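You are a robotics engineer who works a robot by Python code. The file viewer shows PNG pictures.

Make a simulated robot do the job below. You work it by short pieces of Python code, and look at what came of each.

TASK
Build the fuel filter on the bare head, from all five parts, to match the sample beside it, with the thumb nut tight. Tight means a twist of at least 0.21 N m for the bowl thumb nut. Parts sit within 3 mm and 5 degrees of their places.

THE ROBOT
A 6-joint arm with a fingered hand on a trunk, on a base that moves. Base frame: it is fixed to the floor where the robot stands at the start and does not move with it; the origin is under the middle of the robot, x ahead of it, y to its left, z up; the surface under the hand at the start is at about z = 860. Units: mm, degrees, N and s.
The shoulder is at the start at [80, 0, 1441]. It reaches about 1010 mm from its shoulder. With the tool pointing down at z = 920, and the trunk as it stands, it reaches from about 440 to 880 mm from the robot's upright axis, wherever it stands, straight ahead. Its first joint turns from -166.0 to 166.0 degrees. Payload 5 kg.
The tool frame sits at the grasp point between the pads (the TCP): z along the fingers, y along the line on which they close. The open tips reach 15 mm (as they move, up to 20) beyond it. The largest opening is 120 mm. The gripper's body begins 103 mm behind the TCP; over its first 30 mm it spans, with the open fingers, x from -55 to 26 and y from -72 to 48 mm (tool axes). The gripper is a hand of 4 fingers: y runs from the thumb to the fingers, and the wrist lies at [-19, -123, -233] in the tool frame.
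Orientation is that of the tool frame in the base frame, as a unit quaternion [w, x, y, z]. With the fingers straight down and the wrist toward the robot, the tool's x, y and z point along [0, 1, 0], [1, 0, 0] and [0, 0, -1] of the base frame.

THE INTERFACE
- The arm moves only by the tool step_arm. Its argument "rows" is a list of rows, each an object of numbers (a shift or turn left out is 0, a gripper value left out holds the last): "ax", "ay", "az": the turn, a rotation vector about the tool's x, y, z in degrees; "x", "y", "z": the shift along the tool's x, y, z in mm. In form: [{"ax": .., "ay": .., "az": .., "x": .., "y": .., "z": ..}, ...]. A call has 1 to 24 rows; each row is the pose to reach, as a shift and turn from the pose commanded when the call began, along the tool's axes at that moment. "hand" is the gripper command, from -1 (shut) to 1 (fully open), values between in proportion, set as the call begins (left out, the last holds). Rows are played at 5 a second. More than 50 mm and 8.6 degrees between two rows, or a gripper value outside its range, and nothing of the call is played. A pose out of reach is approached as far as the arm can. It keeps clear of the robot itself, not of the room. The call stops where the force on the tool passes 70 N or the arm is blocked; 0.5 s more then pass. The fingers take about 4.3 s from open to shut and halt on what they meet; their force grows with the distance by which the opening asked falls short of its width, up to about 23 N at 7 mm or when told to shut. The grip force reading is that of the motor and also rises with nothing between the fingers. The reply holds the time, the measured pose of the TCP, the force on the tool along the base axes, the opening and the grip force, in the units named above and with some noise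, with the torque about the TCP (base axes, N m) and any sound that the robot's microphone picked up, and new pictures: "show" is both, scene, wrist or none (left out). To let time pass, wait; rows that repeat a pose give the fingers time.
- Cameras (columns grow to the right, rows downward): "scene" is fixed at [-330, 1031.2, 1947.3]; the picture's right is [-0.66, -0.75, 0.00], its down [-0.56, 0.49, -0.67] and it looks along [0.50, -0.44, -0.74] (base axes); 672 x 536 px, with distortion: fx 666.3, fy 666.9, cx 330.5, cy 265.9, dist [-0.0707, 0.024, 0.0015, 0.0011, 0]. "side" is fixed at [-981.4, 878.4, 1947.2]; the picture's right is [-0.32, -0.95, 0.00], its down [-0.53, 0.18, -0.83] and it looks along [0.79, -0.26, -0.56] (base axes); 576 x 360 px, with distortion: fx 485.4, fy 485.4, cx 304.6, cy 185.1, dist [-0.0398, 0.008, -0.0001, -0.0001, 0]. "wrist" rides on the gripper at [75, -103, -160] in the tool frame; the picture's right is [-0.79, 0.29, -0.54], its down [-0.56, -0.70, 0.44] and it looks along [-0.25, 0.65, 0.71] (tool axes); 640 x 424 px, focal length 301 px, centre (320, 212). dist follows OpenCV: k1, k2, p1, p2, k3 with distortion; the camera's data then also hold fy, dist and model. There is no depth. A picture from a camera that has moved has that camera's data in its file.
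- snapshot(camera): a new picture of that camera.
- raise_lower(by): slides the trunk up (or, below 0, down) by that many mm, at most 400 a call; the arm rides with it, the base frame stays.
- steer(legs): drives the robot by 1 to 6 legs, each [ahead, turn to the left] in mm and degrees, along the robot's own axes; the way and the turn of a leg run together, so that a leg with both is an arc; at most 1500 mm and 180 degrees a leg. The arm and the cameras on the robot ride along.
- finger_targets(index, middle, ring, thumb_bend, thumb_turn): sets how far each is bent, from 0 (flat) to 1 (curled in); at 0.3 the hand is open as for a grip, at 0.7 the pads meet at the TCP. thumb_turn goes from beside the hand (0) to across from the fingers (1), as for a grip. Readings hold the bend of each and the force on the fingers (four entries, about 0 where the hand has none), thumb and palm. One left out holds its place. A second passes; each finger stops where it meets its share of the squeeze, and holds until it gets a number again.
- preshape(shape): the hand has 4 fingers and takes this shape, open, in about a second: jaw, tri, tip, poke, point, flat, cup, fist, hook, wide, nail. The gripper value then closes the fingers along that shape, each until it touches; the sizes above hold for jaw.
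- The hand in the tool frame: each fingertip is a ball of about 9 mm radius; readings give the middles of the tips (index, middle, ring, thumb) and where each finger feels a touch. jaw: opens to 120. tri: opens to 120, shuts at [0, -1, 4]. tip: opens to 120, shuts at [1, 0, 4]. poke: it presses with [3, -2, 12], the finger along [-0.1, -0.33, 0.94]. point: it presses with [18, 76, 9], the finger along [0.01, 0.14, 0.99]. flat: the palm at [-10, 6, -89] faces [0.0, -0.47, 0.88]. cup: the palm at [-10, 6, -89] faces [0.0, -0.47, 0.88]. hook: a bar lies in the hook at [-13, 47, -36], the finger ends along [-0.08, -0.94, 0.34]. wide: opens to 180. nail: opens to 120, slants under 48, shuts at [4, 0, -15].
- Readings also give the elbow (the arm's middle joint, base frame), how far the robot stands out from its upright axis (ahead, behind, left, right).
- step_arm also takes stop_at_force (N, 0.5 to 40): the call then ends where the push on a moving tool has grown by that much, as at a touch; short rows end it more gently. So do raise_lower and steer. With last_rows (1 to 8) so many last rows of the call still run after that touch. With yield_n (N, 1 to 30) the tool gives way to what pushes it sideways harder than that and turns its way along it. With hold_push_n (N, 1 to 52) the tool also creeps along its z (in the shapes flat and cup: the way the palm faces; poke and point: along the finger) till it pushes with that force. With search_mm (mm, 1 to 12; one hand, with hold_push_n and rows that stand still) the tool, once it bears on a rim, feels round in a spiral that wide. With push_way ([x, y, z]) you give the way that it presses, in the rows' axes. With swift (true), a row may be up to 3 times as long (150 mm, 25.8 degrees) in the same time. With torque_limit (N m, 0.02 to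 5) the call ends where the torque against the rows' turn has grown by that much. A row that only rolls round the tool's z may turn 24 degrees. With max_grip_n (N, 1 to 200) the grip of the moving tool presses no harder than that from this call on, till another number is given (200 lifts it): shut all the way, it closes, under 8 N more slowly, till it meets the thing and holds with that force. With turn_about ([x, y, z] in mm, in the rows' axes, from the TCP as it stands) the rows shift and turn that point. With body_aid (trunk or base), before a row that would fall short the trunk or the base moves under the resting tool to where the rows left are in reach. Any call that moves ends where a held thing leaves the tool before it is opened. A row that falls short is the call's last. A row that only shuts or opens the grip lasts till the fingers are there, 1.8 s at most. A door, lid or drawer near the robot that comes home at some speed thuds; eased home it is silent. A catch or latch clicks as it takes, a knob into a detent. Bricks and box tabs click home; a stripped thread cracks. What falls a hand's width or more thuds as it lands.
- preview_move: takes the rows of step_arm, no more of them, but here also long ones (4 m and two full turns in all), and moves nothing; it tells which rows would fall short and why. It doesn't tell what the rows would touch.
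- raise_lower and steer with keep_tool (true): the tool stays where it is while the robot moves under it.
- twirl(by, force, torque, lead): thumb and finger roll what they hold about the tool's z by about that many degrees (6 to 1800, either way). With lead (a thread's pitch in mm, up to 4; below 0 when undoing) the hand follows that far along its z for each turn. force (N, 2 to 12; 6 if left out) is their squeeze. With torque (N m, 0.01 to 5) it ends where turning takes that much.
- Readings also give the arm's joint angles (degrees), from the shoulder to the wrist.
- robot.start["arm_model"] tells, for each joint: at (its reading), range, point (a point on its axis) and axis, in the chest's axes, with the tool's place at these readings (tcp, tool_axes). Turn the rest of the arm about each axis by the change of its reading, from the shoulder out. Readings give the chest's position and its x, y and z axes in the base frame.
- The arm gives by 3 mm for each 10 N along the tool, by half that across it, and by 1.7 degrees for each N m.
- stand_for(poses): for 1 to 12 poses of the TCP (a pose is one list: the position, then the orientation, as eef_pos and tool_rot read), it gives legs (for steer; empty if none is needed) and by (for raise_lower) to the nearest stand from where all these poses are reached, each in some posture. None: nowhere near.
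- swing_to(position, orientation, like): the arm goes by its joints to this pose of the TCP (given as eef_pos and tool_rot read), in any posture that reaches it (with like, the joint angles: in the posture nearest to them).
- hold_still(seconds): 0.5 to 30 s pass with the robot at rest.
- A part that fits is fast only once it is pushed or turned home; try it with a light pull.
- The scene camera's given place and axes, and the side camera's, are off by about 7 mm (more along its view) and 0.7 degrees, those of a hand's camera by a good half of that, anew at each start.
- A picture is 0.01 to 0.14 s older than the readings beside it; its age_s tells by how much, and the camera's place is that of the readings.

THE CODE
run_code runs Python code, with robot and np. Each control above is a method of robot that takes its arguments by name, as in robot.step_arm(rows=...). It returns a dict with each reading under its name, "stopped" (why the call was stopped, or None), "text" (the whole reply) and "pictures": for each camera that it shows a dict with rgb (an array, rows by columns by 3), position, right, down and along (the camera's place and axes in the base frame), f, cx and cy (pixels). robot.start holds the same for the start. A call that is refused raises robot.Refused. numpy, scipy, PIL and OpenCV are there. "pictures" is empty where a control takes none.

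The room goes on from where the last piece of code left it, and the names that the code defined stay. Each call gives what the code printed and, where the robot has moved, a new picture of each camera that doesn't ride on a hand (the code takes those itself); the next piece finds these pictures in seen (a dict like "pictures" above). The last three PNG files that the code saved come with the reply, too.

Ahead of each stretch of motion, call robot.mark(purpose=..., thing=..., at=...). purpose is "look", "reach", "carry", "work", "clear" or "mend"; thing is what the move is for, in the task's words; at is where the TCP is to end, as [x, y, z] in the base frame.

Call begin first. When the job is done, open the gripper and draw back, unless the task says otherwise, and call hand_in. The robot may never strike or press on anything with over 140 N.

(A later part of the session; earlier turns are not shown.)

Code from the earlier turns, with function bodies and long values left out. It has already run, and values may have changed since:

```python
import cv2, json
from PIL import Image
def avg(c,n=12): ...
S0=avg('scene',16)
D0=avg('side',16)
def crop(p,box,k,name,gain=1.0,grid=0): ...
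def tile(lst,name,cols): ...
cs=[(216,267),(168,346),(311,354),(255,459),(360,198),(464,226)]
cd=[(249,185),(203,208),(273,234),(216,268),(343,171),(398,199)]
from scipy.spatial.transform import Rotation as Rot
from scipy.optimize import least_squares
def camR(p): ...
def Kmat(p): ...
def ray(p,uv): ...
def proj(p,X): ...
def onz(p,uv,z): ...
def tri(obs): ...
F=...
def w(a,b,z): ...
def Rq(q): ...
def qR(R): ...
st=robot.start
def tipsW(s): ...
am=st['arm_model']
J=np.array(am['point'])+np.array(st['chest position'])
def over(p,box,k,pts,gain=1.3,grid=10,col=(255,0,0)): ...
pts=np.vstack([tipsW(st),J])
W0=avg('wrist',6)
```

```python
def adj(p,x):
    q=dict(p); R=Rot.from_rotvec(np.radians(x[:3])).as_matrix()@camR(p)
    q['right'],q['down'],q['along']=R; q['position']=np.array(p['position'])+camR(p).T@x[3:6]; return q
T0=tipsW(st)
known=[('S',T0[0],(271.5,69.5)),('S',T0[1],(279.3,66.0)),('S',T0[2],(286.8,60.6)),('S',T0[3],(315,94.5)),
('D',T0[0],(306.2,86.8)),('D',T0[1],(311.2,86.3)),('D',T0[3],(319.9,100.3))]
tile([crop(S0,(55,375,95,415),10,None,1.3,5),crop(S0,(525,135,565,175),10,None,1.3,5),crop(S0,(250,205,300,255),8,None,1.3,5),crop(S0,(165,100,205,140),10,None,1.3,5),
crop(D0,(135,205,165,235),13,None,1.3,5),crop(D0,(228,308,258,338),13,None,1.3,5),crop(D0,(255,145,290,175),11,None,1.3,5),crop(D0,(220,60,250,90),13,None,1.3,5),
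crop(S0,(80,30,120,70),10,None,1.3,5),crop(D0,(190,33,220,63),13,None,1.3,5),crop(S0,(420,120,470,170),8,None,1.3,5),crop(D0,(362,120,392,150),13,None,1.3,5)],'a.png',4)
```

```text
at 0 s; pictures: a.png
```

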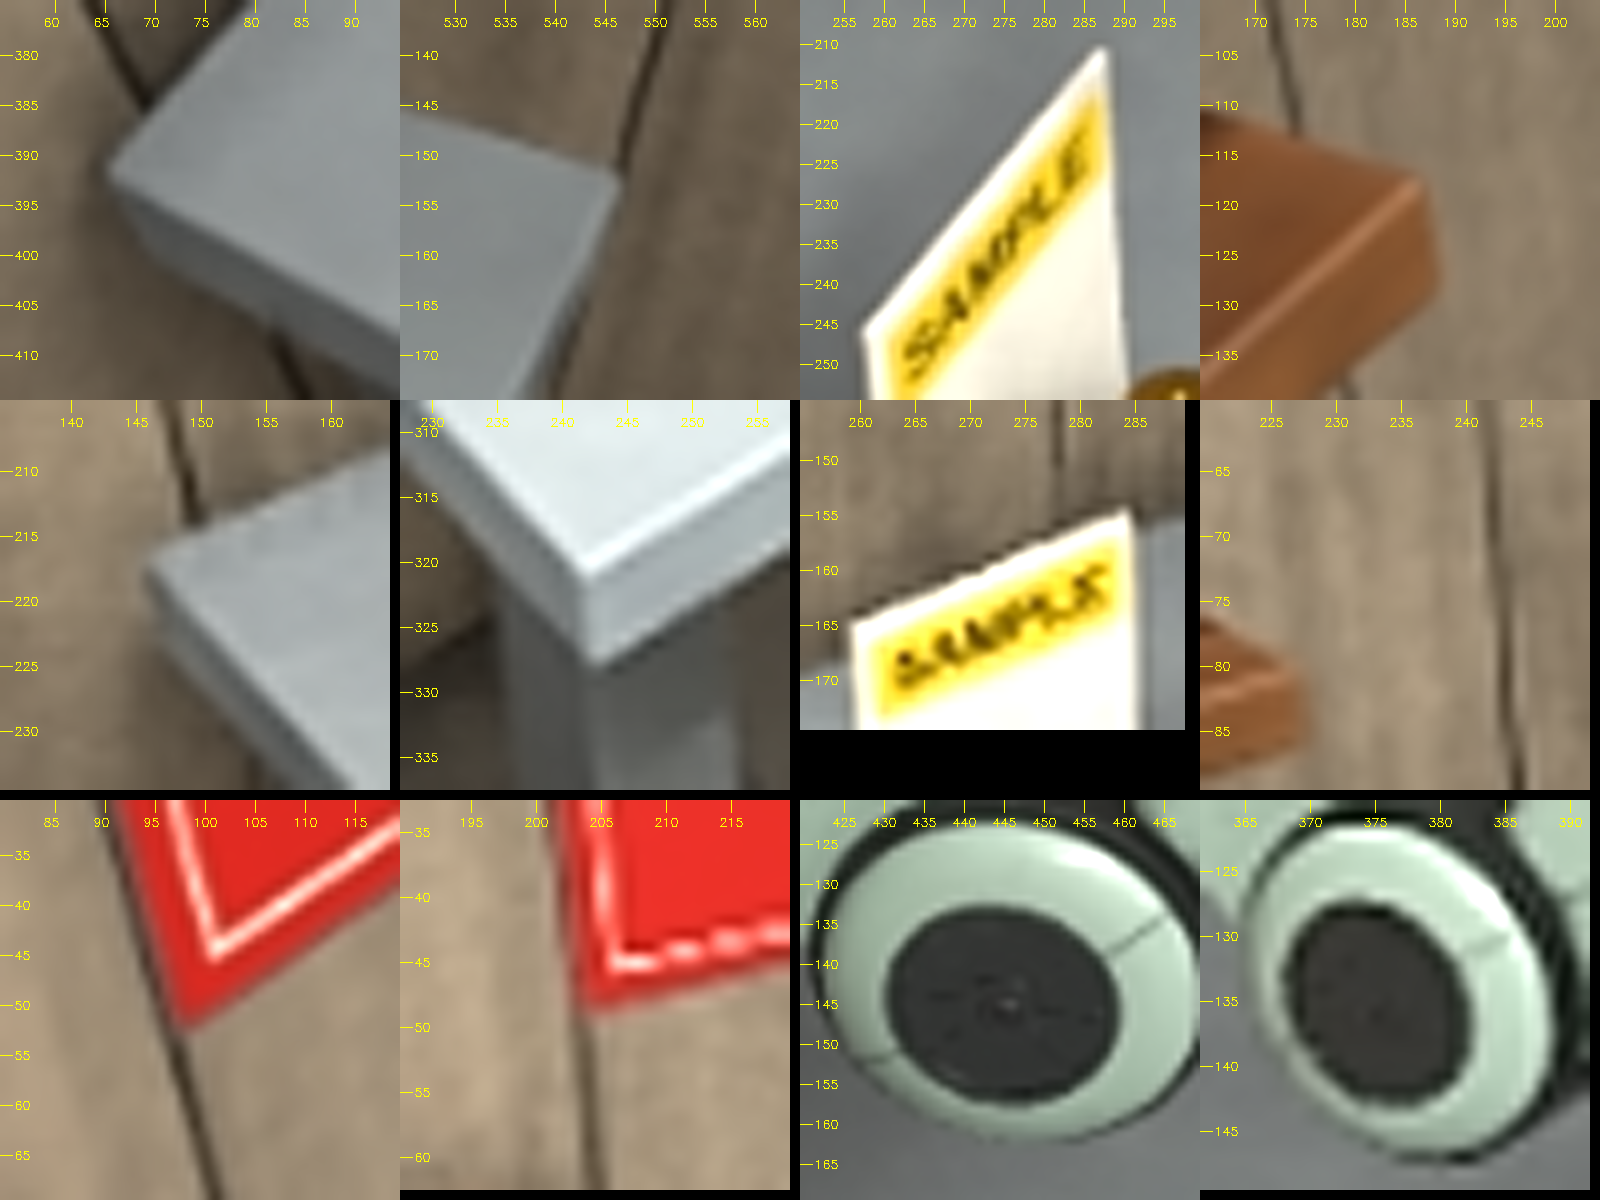

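```python
F.update({'tabBL':((65.3,391.6),(145.8,216.6)),'card1':((257.5,245.6),(259.2,164.8)),'card2':((287.8,210),(284.6,154.4)),
'shelf':((186.5,117.7),(227,80.7)),'sign':((101,44.7),(205.8,45.3)),'elb':((445,145.2),(375.3,135.3))})
names=list(F)
X0=np.array([tri([(S0,a),(D0,b)])[0] for a,b in F.values()])
elbow=np.array(st['elbow']); eax=np.array(am['axis'][3])
def res(x):
    S=adj(S0,x[:6]);D=adj(D0,x[6:12]);zt=x[12];X=x[13:].reshape(-1,3);P=dict(zip(names,X))
    r=[(proj(S,X)-np.array([F[k][0] for k in names])).ravel()/.3,(proj(D,X)-np.array([F[k][1] for k in names])).ravel()/.3]
    for c,Y,uv in known: r.append((proj(S if c=='S' else D,Y)[0]-uv)/.7)
    for o in (0,6): r+= [x[o:o+3]/.5,x[o+3:o+6]/np.array([5,5,10])]
    r.append([(zt-860)/6,(P['gasket'][2]-zt-2),(P['disc'][2]-zt-1),P['tabBL'][2]-zt])
    r.append([P['scr%d'%i][2]-P['scr1'][2] for i in range(2,7)])
    r.append((P['stud']-P['headc'])[:2]/.5)
    r.append(np.cross(P['elb']-elbow,eax)/1.5)
    return np.concatenate([np.ravel(a) for a in r])
sol=least_squares(res,np.concatenate([np.zeros(12),[860],X0.ravel()]))
print(sol.cost,sol.x[:13])
S=adj(S0,sol.x[:6]);D=adj(D0,sol.x[6:12]);xS=sol.x[:6];xD=sol.x[6:12]
P=dict(zip(names,sol.x[13:].reshape(-1,3)))
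for k in P: print(k,P[k])
for uv in [(65.3,391.6),(339,91),(546.6,152.3),(365,530)]: print(onz(S,uv,sol.x[12]))
print(onz(D,(242,321),sol.x[12]))
print('shelf',[onz(S,uv,P['shelf'][2]) for uv in [(89,86),(0,285)]])
# arm model
AX=np.array(am['axis']);PT=np.array(am['point']);AT=np.array(am['at']);RNG=np.array(am['range'])
TA=np.array(am['tool_axes']).T; TCP0=np.array(am['tcp'])
def fk(q,chest=(0,0,1441),head=0):
    R=Rot.from_euler('z',head,degrees=True).as_matrix();t=np.array(chest,float);pts=[]
    for i in range(7):
        pts.append(R@PT[i]+t)
        if i==2: continue
        Ri=cv2.Rodrigues(AX[i]/np.linalg.norm(AX[i])*np.radians(q[i]-AT[i]))[0]
        t=t+R@(PT[i]-Ri@PT[i]);R=R@Ri
    return R@TCP0+t,R@TA,np.array(pts)
IDX=[0,1,3,4,5,6]
def ik(p,R,q0=AT,chest=(0,0,1441),head=0):
    def f(x):
        q=np.zeros(7);q[IDX]=x
        pp,RR,_=fk(q,chest,head)
        return np.concatenate([pp-p,300*Rot.from_matrix(RR@R.T).as_rotvec()])
    s=least_squares(f,np.array(q0)[IDX],method='lm')
    q=np.zeros(7);q[IDX]=s.x
    return q,np.linalg.norm(s.fun)
def Rdown(yaw,pitch=0,roll=0):
    return Rot.from_euler('z',yaw,degrees=True).as_matrix()@np.array([[0,1,0],[1,0,0],[0,0,-1.]])@Rot.from_euler('xy',[pitch,roll],degrees=True).as_matrix()
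```

```text
8.22880042439825 [ -0.09   0.42   0.23  -2.24   0.74  -3.26   0.67   0.02  -0.05  -0.12  -0.51   3.43 859.87]
gasket [580.71 588.45 861.98]
bowltop [449.17 788.43 917.72]
disc [265.48 575.43 860.95]
nuttop [155.74 793.1  872.67]
eltop [522.25 214.33 908.11]
stud [329.16 300.67 986.68]
headc [329.18 300.66 919.16]
samplenut [389.36 505.51 994.56]
scr1 [348.92 363.52 868.74]
scr2 [271.63 333.25 868.69]
scr3 [309.26 237.   868.44]
scr4 [408.53 569.2  868.7 ]
scr5 [329.43 538.83 868.88]
scr6 [366.24 442.94 868.61]
tabBL [505.2  987.2  859.66]
card1 [ 414.93  576.47 1051.33]
card2 [ 454.51  473.12 1050.85]
shelf [ 449.9   653.63 1356.36]
sign [ 643.01  683.92 1410.14]
elb [ 307.36  197.06 1156.76]
[505.12 987.43 859.87]
[922.35 -72.5  859.87]
[ 351.87 -298.8   859.87]
[-59.03 730.77 859.87]
[-69.11 759.02 859.87]
shelf [array([ 632.45,  725.61, 1356.36]), array([ 312.11, 1003.95, 1356.36])]
at 0 s; pictures: none, as the robot has not moved
```

```python
from scipy import ndimage as ndi
def circ(c,r,n=72,R=None):
    t=np.linspace(0,2*np.pi,n,endpoint=False); L=np.c_[r*np.cos(t),r*np.sin(t),0*t]
    if R is not None: L=L@R.T
    return np.array(c,float)+L
def mask(p,pts,box,k=8):
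    uv=(proj(p,pts)-box[:2]+.5)*k-.5
    h=cv2.convexHull(np.round(uv*16).astype(np.int32))
    m=np.zeros(((box[3]-box[1])*k,(box[2]-box[0])*k),np.uint8)
    cv2.fillConvexPoly(m,h,255,cv2.LINE_8,4); return m/255.
def cyl(p,c,r,h,box,k=16): return mask(p,np.vstack([circ(c,r),circ(np.array(c)+[0,0,h],r)]),box,k)
def fitring(p,box,x0):
    box=np.array(box);I=p['f32'][box[1]:box[3],box[0]:box[2]]
    yy,xx=np.mgrid[0:I.shape[0],0:I.shape[1]]/I.shape[0]-.5
    def f(x):
        c=np.array([x[0],x[1],860]);ro,ri,h,sg,amt=x[2:]
        out=cyl(p,c,ro,h,box);top=mask(p,circ(c+[0,0,h],ro),box,16);it=mask(p,circ(c+[0,0,h],ri),box,16);ib=mask(p,circ(c,ri),box,16)
        Ls=[top-it,out-top,it*(1-ib)];B=[]
        for L in Ls:
            a=cv2.resize(L,(I.shape[1],I.shape[0]),interpolation=cv2.INTER_AREA);a=ndi.gaussian_filter(a,abs(sg));a=a+amt*(a-ndi.gaussian_filter(a,1.2));B+=[a,a*xx]
        A=np.stack(B+[xx*0+1,xx,yy,xx*yy,xx*xx,yy*yy],-1).reshape(-1,12)
        co=np.linalg.lstsq(A,I.reshape(-1,3),rcond=None)[0]
        return (A@co-I.reshape(-1,3)).ravel()
    def jac(x):
        st_=[.2,.2,.2,.2,.3,.03,.05];return np.array([(f(x+np.eye(7)[i]*st_[i])-f(x-np.eye(7)[i]*st_[i]))/(2*st_[i]) for i in range(7)]).T
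    s=least_squares(f,x0,jac,max_nfev=25);return s.x,np.sqrt(np.mean(s.fun**2))
print('gasket',fitring(S,(197,251,235,283),[580.7,588.4,29,21,3,.6,.3]))
print('gasket side',fitring(D,(237,177,258,193),[580.7,588.4,29,21,3,.6,.3]))
def area(p,box):
    I=p['f32'][box[1]:box[3],box[0]:box[2],2];bg=np.median(np.r_[I[0],I[-1],I[:,0],I[:,-1]]);fg=np.percentile(I,12)
    a=cv2.resize(I.astype(np.float32),None,fx=16,fy=16,interpolation=cv2.INTER_CUBIC)<(bg+fg)/2
    a=ndi.binary_fill_holes(a);c=max(cv2.findContours(a.astype(np.uint8),0,1)[0],key=len)[:,0]
    return (c+.5)/16-.5+box[:2]
c=area(S,(295,339,328,369));Q=np.array([onz(S,uv,860.5) for uv in c[::8]])[:,:2]
print('disc',cv2.fitEllipse(Q.astype(np.float32)))
for nm,p,yaws in [('head',(329,301,1010),(20,50,70,90)),('headlow',(329,301,915),(20,50,70,90)),('disc',(265,575,865),(50,70)),('gasket',(581,588,862),(50,60,70,80)),('el',(522,214,895),(26,50)),('bowl',(449,788,900),(65,)),('nut',(156,793,872),(84,))]:
    for y in yaws:
        q,e=ik(np.array(p,float),Rdown(y));print(nm,y,q,round(e,1),fk(q)[2][3],fk(q)[2][5])
print(robot.stand_for(poses=[[329,301,1010]+qR(Rdown(50)),[329,301,915]+qR(Rdown(50)),[265,575,865]+qR(Rdown(65)),[581,588,862]+qR(Rdown(55)),[522,214,895]+qR(Rdown(35))])['text'])
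print(robot.stand_for(poses=[[329,301,1050]+qR(Rdown(40)),[329,301,960]+qR(Rdown(40)),[449,788,900]+qR(Rdown(60)),[156,793,872]+qR(Rdown(75))])['text'])
```

```text
gasket (array([577.98, 589.05,  29.66,  21.53,   5.16,   0.9 ,  -0.62]), np.float64(5.0706158015791996))
gasket side (array([579.9 , 587.73,  29.88,  21.32,   2.6 ,   0.52,  -0.67]), np.float64(4.370031110294632))
disc ((265.69775390625, 575.45654296875), (42.563804626464844, 43.875022888183594), 52.77254104614258)
head 20 [ -59.79   -4.14    0.    138.66  -23.32 -103.32   27.97] 0.0 [  84.55    7.8  1032.27] [ 220.16  240.7  1243.  ]
head 50 [-46.44  -5.57   0.   140.11   2.16 -97.6   -2.56] 0.0 [  79.23   -0.87 1032.16] [ 264.9   194.35 1243.01]
head 70 [ -38.46   -2.9     0.    137.35   18.71 -101.15  -22.36] 0.0 [  94.05   11.09 1032.56] [ 305.25  178.86 1243.01]
head 90 [ -33.57    1.66    0.    132.22   31.88 -108.29  -39.23] 0.0 [ 121.98   27.78 1035.3 ] [ 348.47  178.1  1243.01]
headlow 20 [-59.8  -11.61   0.   127.48 -22.71 -86.13  35.26] 0.0 [  57.76  -38.22 1034.53] [ 220.15  240.7  1148.  ]
headlow 50 [-46.44 -13.13   0.   128.76   2.19 -78.71  -3.27] 0.0 [  42.17  -39.84 1035.84] [ 264.9   194.35 1148.01]
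headlow 70 [-38.46 -10.29   0.   126.31  18.46 -83.67 -28.22] 0.0 [  52.79  -21.69 1033.63] [ 305.26  178.86 1148.01]
headlow 90 [-33.57  -5.37   0.   121.66  30.14 -93.18 -48.43] 0.0 [  80.27    0.1  1032.16] [ 348.47  178.1  1148.01]
disc 50 [-75.52  15.2    0.    87.94 -16.05 -69.69  26.58] 0.0 [ 115.92  139.34 1058.4 ] [ 200.89  468.35 1098.  ]
disc 70 [-70.4   14.77   0.    88.55  -0.26 -66.33   0.43] 0.0 [ 127.28  132.86 1057.33] [ 241.24  452.86 1098.01]
gasket 50 [-47.77  46.27   0.    34.5    1.94 -43.82  -3.18] 0.0 [ 295.57  237.5  1187.69] [ 516.9   481.35 1095.01]
gasket 60 [-45.95  48.77   0.    29.52  12.41 -42.81 -20.47] 0.0 [ 310.46  238.25 1201.9 ] [ 536.4   471.84 1095.01]
gasket 70 [-44.31  57.13   0.    11.93  25.28 -37.61 -41.52] 0.5 [ 339.57  253.4  1252.72] [ 556.84  465.53 1095.13]
gasket 80 [-43.05  57.39   0.    11.93  32.1  -41.86 -55.75] 11.0 [ 345.74  248.17 1254.35] [ 568.16  455.93 1098.13]
el 26 [-22.77   0.17   0.   112.25   2.   -75.49  -3.08] 0.0 [ 116.73   15.32 1034.12] [ 420.07  142.64 1128.01]
el 50 [-15.87   3.46   0.   108.45  20.01 -80.56 -31.85] 0.0 [ 140.68   17.15 1037.08] [ 457.92  107.35 1128.01]
bowl 65 [-63.57  61.04   0.    11.93   0.65 -31.68  -1.43] 50.9 [ 246.78  335.58 1277.9 ] [ 386.44  616.47 1141.38]
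nut 84 [-82.97  58.02   0.    11.93   1.12 -32.8   -1.75] 1.9 [ 124.65  362.87 1258.32] [ 162.15  666.6  1105.41]
legs: [[75.0, 0.0]]
by: 0.0
legs: [[0.0, 76.0], [309.2, 0.0], [0.0, -61.0]]
by: 100.0
at 0 s; pictures: scene, side
```

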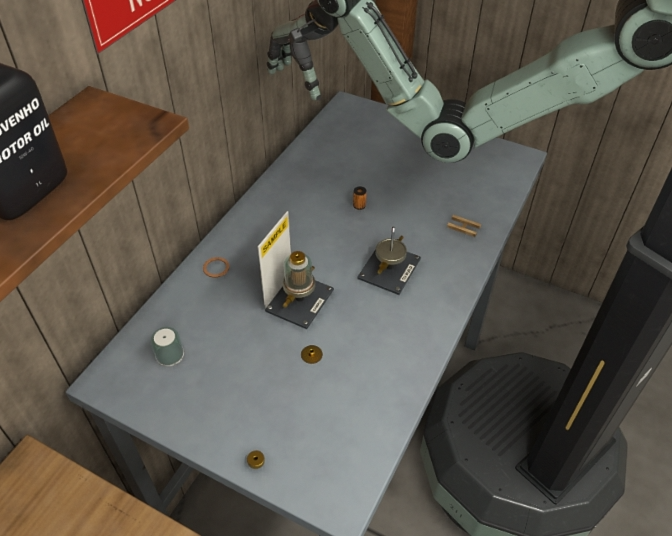

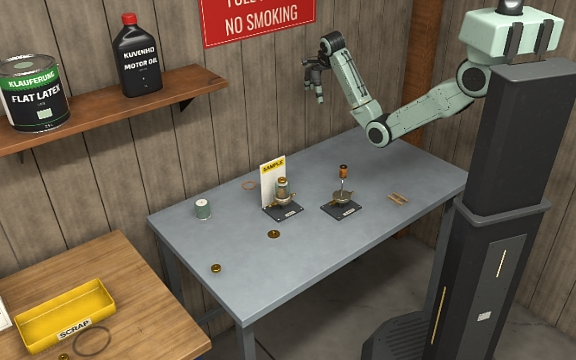

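```python
r=robot.snapshot(camera='wrist');print({k:v for k,v in r.items() if k!='pictures'})
for i in range(4):
    p=robot.snapshot(camera='wrist')['pictures']['wrist'];print(p['position'],p['along']*1000,p['age_s'])
CMD={'p':np.array(st['eef_pos'],float),'R':Rq(st['tool_rot'])}
def row(p,R):
    d=CMD['R'].T@(np.array(p,float)-CMD['p']);a=Rot.from_matrix(CMD['R'].T@R).as_rotvec(degrees=True)
    return dict(x=float(d[0]),y=float(d[1]),z=float(d[2]),ax=float(a[0]),ay=float(a[1]),az=float(a[2]))
for nm,p,y in [('head',(329,301,1050),50),('headlow',(329,301,905),50),('disc',(265,575,855),65),('gasket',(581,588,850),50),('el',(522,214,895),35),('nut',(156,793,872),84)]:
    print(nm,robot.preview_move(rows=[row((p[0],p[1],1100),Rdown(y)),row(p,Rdown(y))])['text'])
print('column',tri([(S,(586,395)),(D,(440,345))]),tri([(S,(645,377)),(D,(484,316))]))
```

```text
{'stopped': None, 'text': 'taken', 'taken': ''}
[ 548.8  369.  1338.6] [ 652.4 -251.  -715.1] 0.119
[ 548.8  369.  1338.6] [ 652.4 -251.  -715.1] 0.119
[ 548.8  369.  1338.6] [ 652.4 -251.  -715.1] 0.119
[ 548.8  369.  1338.6] [ 652.4 -251.  -715.1] 0.119
head would fall short: row 1 (row 1: joint 5 at its end (1 is at the shoulder); short by 214.0 mm and 33.0 degrees; another posture of the arm reaches the last pose; with body_aid the robot looks for a place from which the rows are in reach)
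fingertips at the last pose, as now bent (base frame): [[367.0, 358.0, 1045.0], [384.0, 344.0, 1044.0], [401.0, 330.0, 1049.0], [285.0, 247.0, 1047.0]]
headlow would fall short: row 1 (row 1: joint 5 at its end (1 is at the shoulder); short by 214.0 mm and 33.0 degrees; another posture of the arm reaches the last pose; with body_aid the robot looks for a place from which the rows are in reach)
fingertips at the last pose, as now bent (base frame): [[367.0, 358.0, 900.0], [384.0, 344.0, 899.0], [401.0, 330.0, 904.0], [285.0, 247.0, 902.0]]
disc every row is in reach
fingertips at the last pose, as now bent (base frame): [[287.0, 639.0, 850.0], [307.0, 631.0, 849.0], [327.0, 622.0, 854.0], [236.0, 512.0, 852.0]]
gasket every row is in reach
fingertips at the last pose, as now bent (base frame): [[619.0, 645.0, 845.0], [636.0, 631.0, 844.0], [653.0, 617.0, 849.0], [537.0, 535.0, 847.0]]
el every row is in reach
fingertips at the last pose, as now bent (base frame): [[573.0, 259.0, 890.0], [587.0, 241.0, 889.0], [599.0, 223.0, 894.0], [466.0, 174.0, 892.0]]
nut every row is in reach
fingertips at the last pose, as now bent (base frame): [[155.0, 861.0, 867.0], [177.0, 860.0, 866.0], [199.0, 857.0, 871.0], [149.0, 724.0, 869.0]]
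column (array([-110.6 ,   67.45,  557.99]), [array([-5.66, 14.55]), array([ 6.33, -8.61])]) (array([-183.25,    5.39,  721.27]), [array([ 0.1 , -0.19]), array([-0.1 ,  0.11])])
at 0 s; pictures: scene, side
```

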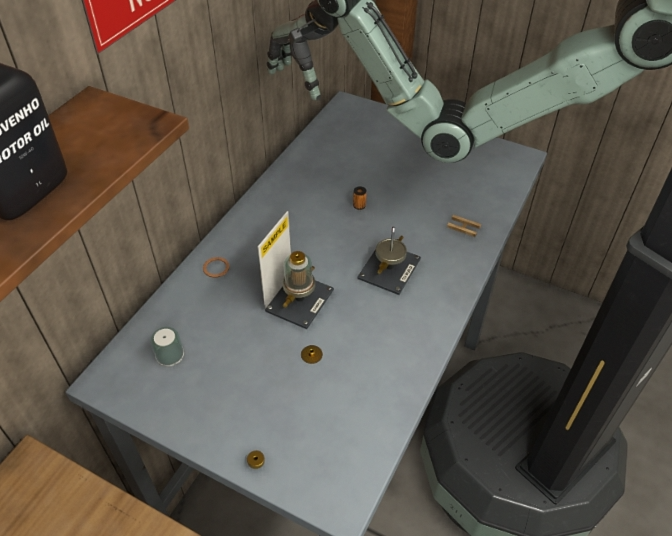

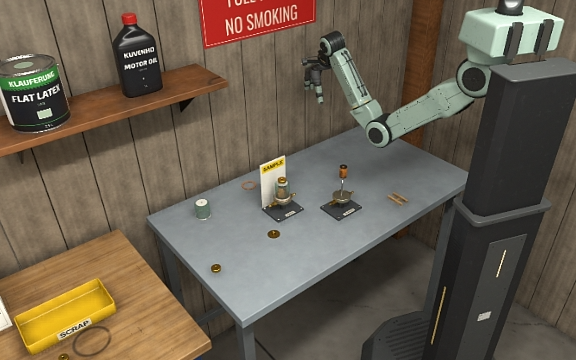

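```python
from scipy.interpolate import PchipInterpolator
from scipy.spatial.transform import Slerp
nU=np.array([.931,.366,0]);nV=np.array([-.366,.931,0])
def boxd(X,lo,hi):
    Y=np.c_[X@nU,X@nV,X[:,2]];return np.linalg.norm(np.maximum(0,np.maximum(np.array(lo)-Y,Y-np.array(hi))),axis=1)
def cyld(X,c,r,zt):
    return np.hypot(np.maximum(0,np.linalg.norm(X[:,:2]-c,axis=1)-r),np.maximum(0,X[:,2]-zt))
OBS={'card':lambda X:boxd(X,(595,273,860),(599,386,1052)),'shelf':lambda X:boxd(X,(655,440,1325),(860,1400,1360)),'wall':lambda X:845-X@nU,
'sample':lambda X:cyld(X,(389,505),34,996),'stud':lambda X:cyld(X,(329,301),4,988),'element':lambda X:cyld(X,(522,214),16,908),'bowl':lambda X:cyld(X,(449,788),29,918)}
BASE={'chest':np.array([0,0,1441.]),'head':0.}
QC=AT.copy()
def spheres(q,half=40):
    p,R,J=fk(q,BASE['chest'],BASE['head']);L=[]
    for c,r in [((0,-half,3),11),((0,-half-12,-40),14),((0,-60,-85),20),((8,half,3),11),((-14,60,0),11),((-36,60,0),11),((8,half+15,-45),14),((-40,60,-45),14),((0,20,-115),30),((-35,20,-115),30),((-15,-35,-140),42),((-19,-81,-177),45)]: L.append(('hand',p+R@np.array(c),r))
    L.append(('cam',p+R@np.array([75,-103,-160]),22));L.append(('cam',p+R@np.array([35,-95,-168]),14))
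    for t in np.linspace(0,1,7): L.append(('fore',J[5]*(1-t)+J[4]*t,50));L.append(('upper',J[3]*(1-t)+J[1]*t,62))
    return L
def path(wps,step=40,ang=7,p0=None,R0=None,ease=True):
    ps=np.array([CMD['p'] if p0 is None else p0]+[np.array(w[0],float) for w in wps]);Rs=[CMD['R'] if R0 is None else R0]+[w[1] for w in wps]
    d=[max(np.linalg.norm(ps[i+1]-ps[i])/step,Rot.from_matrix(Rs[i].T@Rs[i+1]).magnitude()*57.3/ang,1e-3) for i in range(len(wps))]
    s=np.r_[0,np.cumsum(d)];f=PchipInterpolator(s,ps);sl=Slerp(s,Rot.from_matrix(Rs))
    n=int(np.ceil(s[-1]))
    wts=np.ones(n)
    if ease and n>=3: wts=np.r_[.5,np.ones(n-1),.6,.3]
    t=np.minimum(np.cumsum(wts)/wts.sum()*s[-1],s[-1])
    return [(f(x),sl(x).as_matrix()) for x in t]
def check(pl,half=40,q0=None,prev=True):
    q=QC.copy() if q0 is None else q0;mn={};qs=[];em=0
    for p,R in pl:
        q,e=ik(p,R,q,BASE['chest'],BASE['head']);qs.append(q);em=max(em,e)
        L=spheres(q,half);X=np.array([l[1] for l in L]);r=np.array([l[2] for l in L])
        for k,f in OBS.items():
            d=f(X)-r;i=d.argmin()
            if k not in mn or d[i]<mn[k][0]: mn[k]=(round(d[i]),L[i][0],np.round(p).tolist())
    qs=np.array(qs);print('rows',len(pl),'ikerr',round(em,1),'qmin',qs.min(0),'qmax',qs.max(0));print({k:v for k,v in mn.items() if v[0]<70})
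    if prev: print(robot.preview_move(rows=[row(*x) for x in pl])['text'].split('\n')[0])
    return q
pl=path([((470,290,1085),Rdown(26)),((325,345,1035),Rdown(52)),((262,470,1000),Rdown(66)),((265,575,900),Rdown(68))]);check(pl)
Rwc=camR(W0)@Rq(st['tool_rot']);twc=Rq(st['tool_rot']).T@(W0['position']-st['eef_pos']);print(Rwc,twc)
def fakecam(p,R):
    q={'f':301.4,'cx':320.,'cy':212.};q['right'],q['down'],q['along']=Rwc@R.T;q['position']=np.array(p)+R@twc;return q
for p,y in [((400,300,1055),40),((325,345,1035),52),((290,380,1020),52),((270,400,1000),50),((262,470,1000),66),((262,530,950),68),((265,575,900),68)]:
    c=fakecam(p,Rdown(y));print(p,y,np.round(proj(c,[[389,505,940],[329,301,987],[329,301,919],[265,575,861],[449,788,918],[581,588,862]])).tolist(),np.linalg.norm(c['position']-[389,505,940]))
```

```text
rows 19 ikerr 0.0 qmin [ -70.91    1.41    0.     93.42  -18.47 -111.17    0.42] qmax [-31.9   38.29   0.   138.55  -0.39 -72.    17.58]
{'sample': (25, 'hand', [262.0, 468.0, 1001.0]), 'stud': (40, 'hand', [330.0, 341.0, 1037.0])}
every row is in reach
[[-0.79  0.29 -0.54]
 [-0.56 -0.7   0.44]
 [-0.25  0.65  0.72]] [  74.2 -102.3 -159.7]
(400, 300, 1055) 40 [[175.0, 131.0], [190.0, 335.0], [171.0, 348.0], [13.0, 124.0], [155.0, -18.0], [267.0, 120.0]] 366.6872107761342
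(325, 345, 1035) 52 [[287.0, 162.0], [307.0, 350.0], [268.0, 359.0], [157.0, 140.0], [275.0, 35.0], [347.0, 159.0]] 370.4902191905971
(290, 380, 1020) 52 [[325.0, 183.0], [369.0, 387.0], [319.0, 389.0], [193.0, 160.0], [301.0, 49.0], [371.0, 173.0]] 362.8132892979539
(270, 400, 1000) 50 [[349.0, 187.0], [420.0, 403.0], [358.0, 402.0], [212.0, 166.0], [313.0, 46.0], [385.0, 172.0]] 353.6160088756945
(262, 470, 1000) 66 [[389.0, 273.0], [436.0, 608.0], [355.0, 559.0], [254.0, 222.0], [377.0, 119.0], [430.0, 254.0]] 337.35510031738323
(262, 530, 950) 68 [[443.0, 329.0], [610.0, 1027.0], [426.0, 803.0], [273.0, 256.0], [411.0, 131.0], [470.0, 287.0]] 292.19610942028464
(265, 575, 900) 68 [[521.0, 390.0], [1514.0, 2953.0], [610.0, 1330.0], [294.0, 289.0], [446.0, 131.0], [513.0, 312.0]] 260.29385636832495
at 0 s; pictures: scene, side
```

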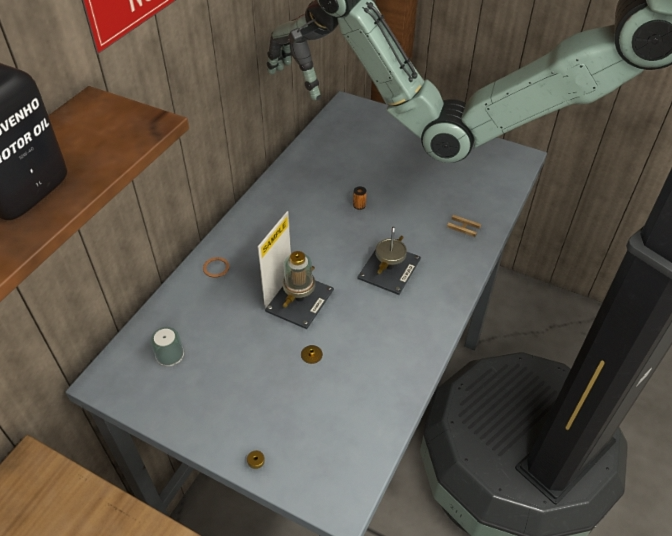

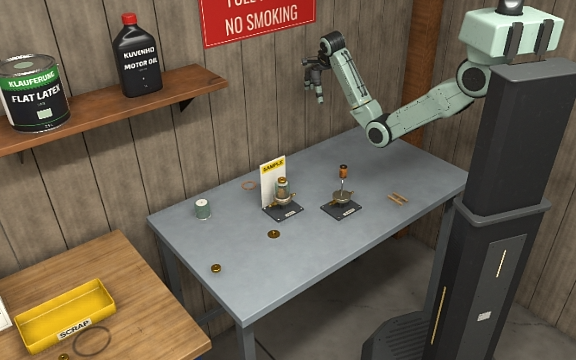

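```python
LAST=st;VIEWS={}
def brief(r):
    print({k:r[k] for k in ['stopped','time_s','eef_pos','force','torque','grip_width','gripper_force','finger forces','fingertips','joint angles','chest position'] if k in r})
    known_=set(st.keys())
    ex={k:v for k,v in r.items() if k not in known_}
    if ex: print('EXTRA',ex)
def upd(r,sync=False):
    global LAST,QC
    LAST=r;QC=np.array(r['joint angles'],float);BASE['chest']=np.array(r['chest position'],float);BASE['head']=r['robot x, y, heading'][2]
    if sync: CMD['p']=np.array(r['eef_pos'],float);CMD['R']=Rq(r['tool_rot'])
def H(w): return float(np.clip(w/60-1,-1,1))
def go(pl,**kw):
    r=robot.step_arm(rows=[row(*x) for x in pl],**kw)
    CMD['p']=np.array(pl[-1][0],float);CMD['R']=pl[-1][1]
    upd(r)
    print('meas-cmd',np.array(r['eef_pos'])-CMD['p'],Rot.from_matrix(Rq(r['tool_rot'])@CMD['R'].T).as_rotvec(degrees=True));brief(r)
    return r
def view(name,n=6):
    VIEWS[name]={'W':avg('wrist',n),'S':avg('scene',n),'D':avg('side',n),'r':LAST,'cp':CMD['p'].copy(),'cR':CMD['R'].copy()};return VIEWS[name]
robot.mark(purpose='reach',thing='brass screen disc',at=[265,575,862])
r=robot.preshape(shape='nail');upd(r);print(r['text'])
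pl=path([((490,290,1090),Rdown(24)),((362,316,1040),Rdown(46))]);check(pl,prev=False)
go(pl,hand=H(59))
v=view('v1')
tile([over(v['W'],(0,0,640,424),2,np.vstack([tipsW(LAST),P['stud'],P['headc'],P['samplenut'],P['disc']]),grid=50)],'a.png',1)
```

```text
time_s: 0.9
eef_pos: [651.0, 294.8, 1179.0]
tool_rot: [0.0, 0.707, 0.707, 0.0]
force: [0.0, 0.3, 0.4]
torque: [-0.03, 0.05, 0.0]
grip_width: 115.9
gripper_force: 0.1
shape: nail
bend: [0.32, 0.9, 0.94, 0.3, 0.97]
finger forces: [0.0, 0.0, 0.1, 0.0, 0.0, 0.0]
fingertips: [[-0.1, 64.0, 5.6], [-12.3, -4.2, -50.1], [-32.9, -7.7, -62.9], [-1.3, -70.1, 2.4]]
joint angles: [-31.5, 40.9, 0.0, 103.3, -19.6, -110.4, 19.0]
elbow: [332.4, 154.4, 1157.2]
trunk travel left (down, up): [-720.0, 120.0]
robot x, y, heading: [-0.7, -0.5, 0.1]
stands out: [727.0, 296.0, 385.0, 338.0]
chest position: [-1.0, 0.7, 1440.8]
chest axes: [[1.0, 0.0, 0.0], [0.0, 1.0, -0.0001], [0.0, 0.0001, 1.0]]
rows 11 ikerr 0.0 qmin [ -45.13    2.2     0.    106.24  -18.41 -110.83   -0.5 ] qmax [ -31.58   38.6     0.    138.24    0.48 -103.45   17.59]
{'stud': (39, 'hand', [362.0, 316.0, 1040.0])}
meas-cmd [ 0.9 -0.2 -1.7] [ 0.28 -0.24 -0.05]
{'stopped': None, 'time_s': 3.5, 'eef_pos': [362.9, 315.8, 1038.3], 'force': [-0.1, 0.4, 0.1], 'torque': [-0.03, 0.02, 0.01], 'grip_width': 58.9, 'gripper_force': 0.0, 'finger forces': [0.1, 0.1, 0.0, 0.0, 0.0, 0.1], 'fingertips': [[0.1, 38.1, -5.7], [-12.2, -3.4, -56.9], [-33.0, -8.2, -65.1], [0.4, -38.6, -6.9]], 'joint angles': [-45.3, 1.9, 0.0, 138.1, 0.4, -102.8, -0.3], 'chest position': [-1.1, 0.7, 1440.8]}
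EXTRA {"joints allow a turn about the tool's z of": [40.0, -50.0]}
at 4 s; pictures: scene, side, a.png
```

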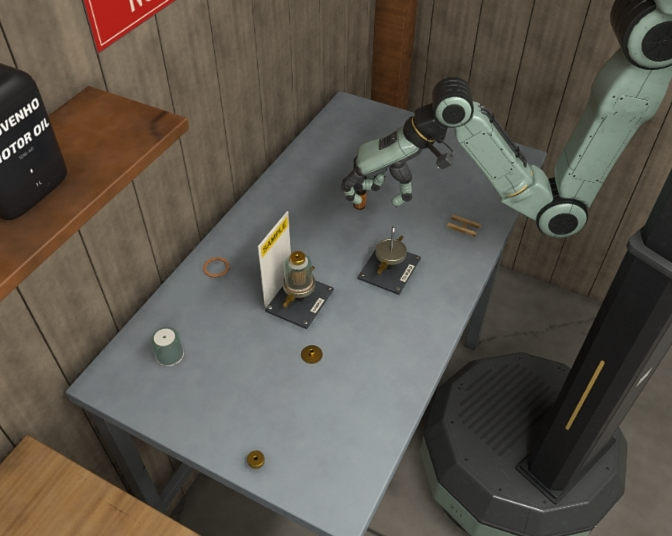

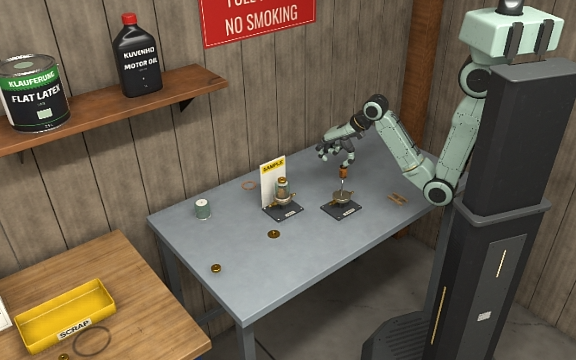

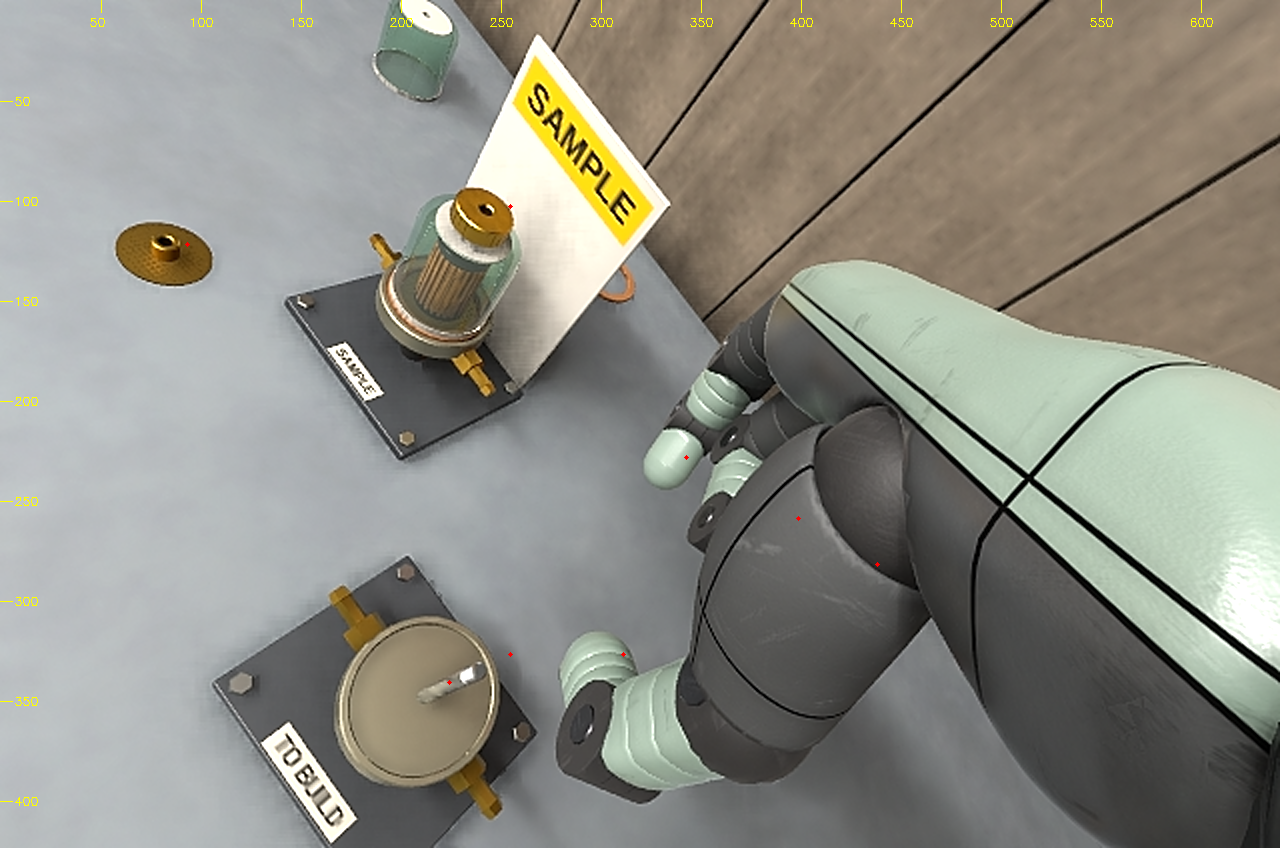

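```python
W=v['W']
crop(W,(178,85,275,200),10,'a.png',1.5,10)
tile([crop(W,(155,295,260,400),7,None,1.3,10),crop(W,(50,95,115,160),11,None,1.4,10)],'b.png',2)
tile([over(adj(v['S'],xS),(335,150,425,220),9,tipsW(LAST)),over(adj(v['D'],xD),(310,130,365,180),13,tipsW(LAST))],'c.png',2)
print(LAST['text'])
```

```text
time_s: 3.5
eef_pos: [362.9, 315.8, 1038.3]
tool_rot: [0.001, 0.375, 0.927, 0.003]
force: [-0.1, 0.4, 0.1]
torque: [-0.03, 0.02, 0.01]
grip_width: 58.9
gripper_force: 0.0
shape: nail
bend: [0.55, 0.93, 0.95, 0.41, 1.0]
finger forces: [0.1, 0.1, 0.0, 0.0, 0.0, 0.1]
fingertips: [[0.1, 38.1, -5.7], [-12.2, -3.4, -56.9], [-33.0, -8.2, -65.1], [0.4, -38.6, -6.9]]
joint angles: [-45.3, 1.9, 0.0, 138.1, 0.4, -102.8, -0.3]
elbow: [119.3, 36.9, 1035.5]
joints allow a turn about the tool's z of: [40.0, -50.0]
trunk travel left (down, up): [-720.0, 120.0]
robot x, y, heading: [-0.7, -0.5, 0.1]
stands out: [432.0, 296.0, 380.0, 338.0]
chest position: [-1.1, 0.7, 1440.8]
chest axes: [[1.0, 0.0, 0.0001], [0.0, 1.0, -0.0001], [-0.0001, 0.0001, 1.0]]
at 4 s; pictures: a.png, b.png, c.png
```

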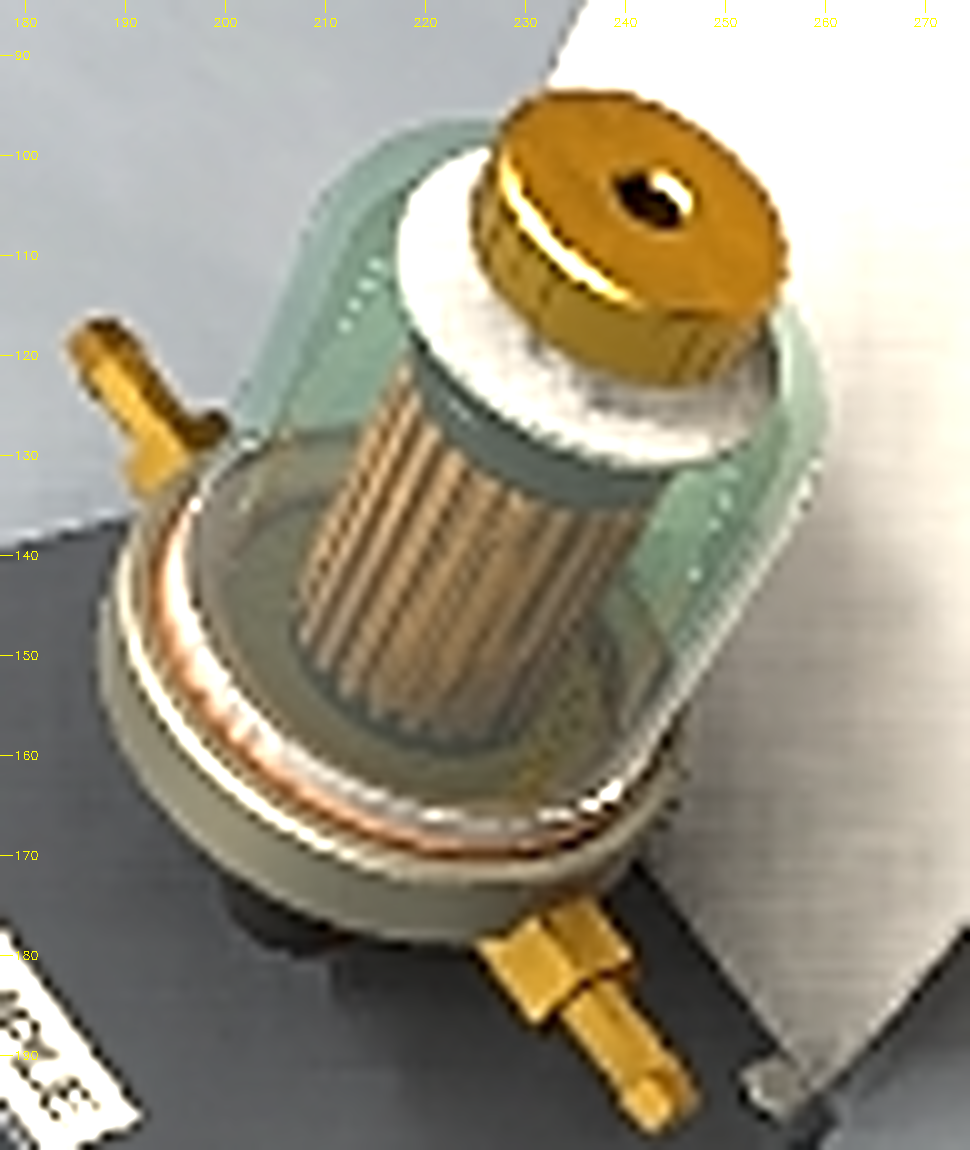

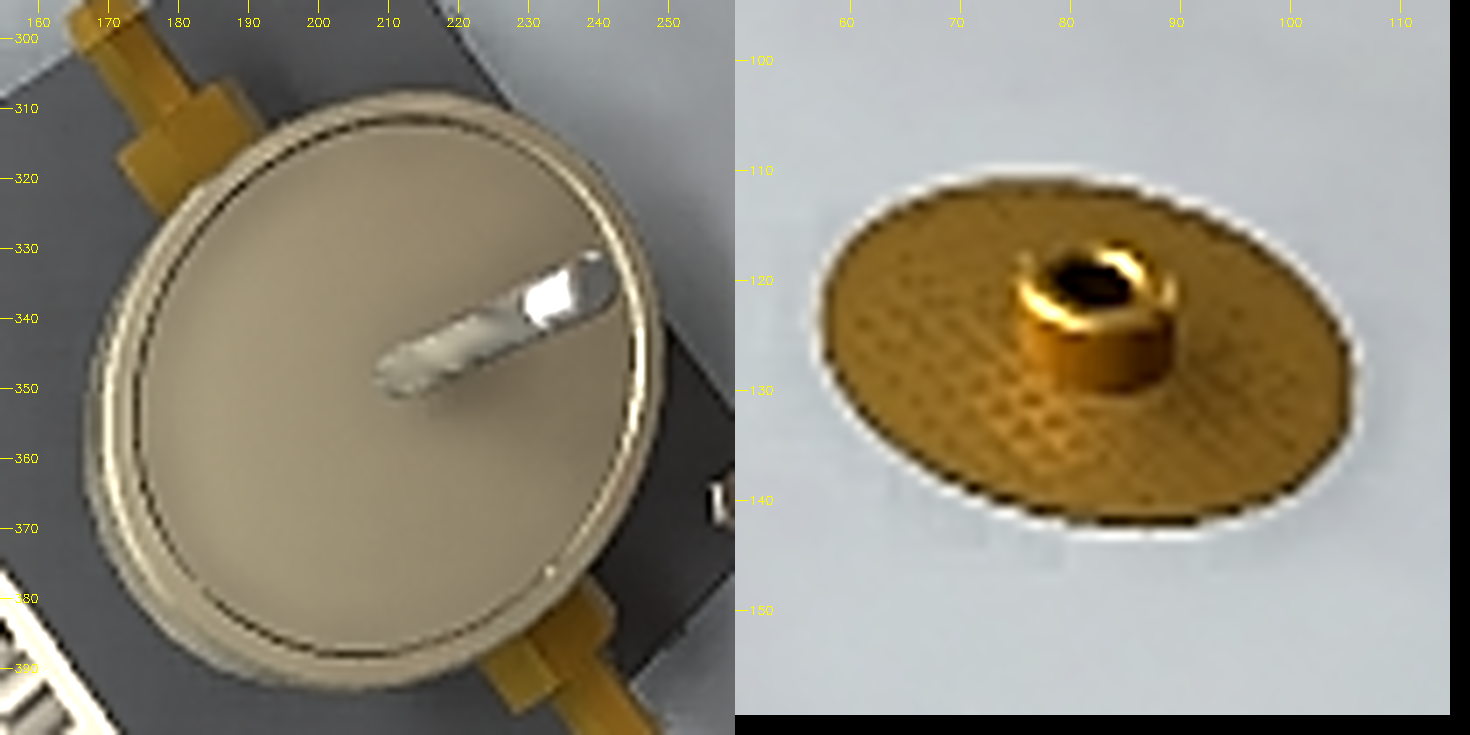

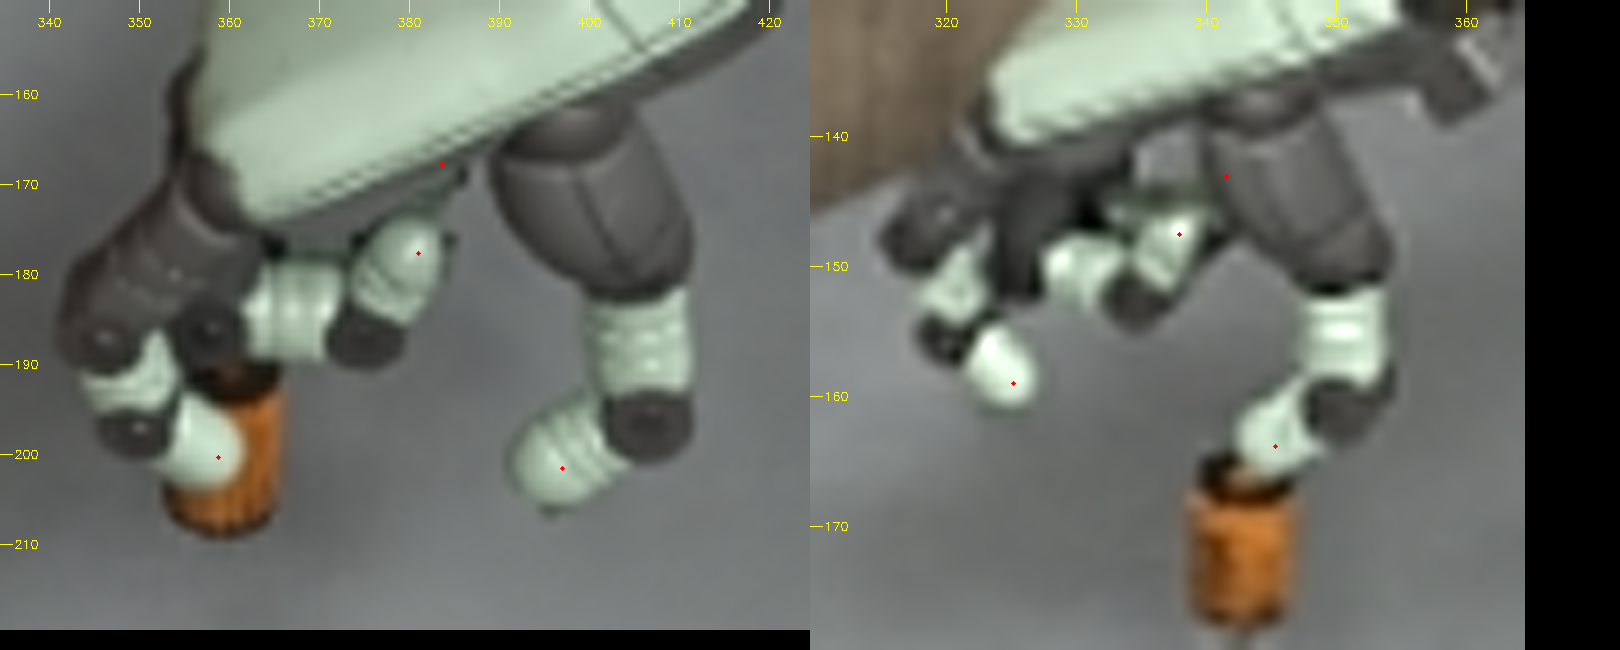

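```python
print(camR(W)@Rq(LAST['tool_rot'])*100,Rwc*100,Rq(LAST['tool_rot']).T@(W['position']-LAST['eef_pos']))
cs=[(202,285),(120,341),(260,366),(152,150),(203,219),(255,193),(268,18),(334,101),(213,13),(307,141)]
tile([crop(W,(x-13,y-13,x+13,y+13),12,None,1.3,5) for x,y in cs],'a.png',5)
tile([crop(W,(315,205,360,250),14,None,1.3,5),crop(W,(272,308,325,360),12,None,1.3,5)],'b.png',2)
crop(W,(200,322,252,358),22,'c.png',1.3,5);
```

```text
[[-79.08  28.85 -53.98]
 [-55.81 -70.19  44.26]
 [-25.12  65.13  71.61]] [[-79.03  28.84 -54.05]
 [-55.89 -70.08  44.32]
 [-25.1   65.24  71.51]] [  75.26 -102.76 -160.52]
at 4 s; pictures: a.png, b.png, c.png
```

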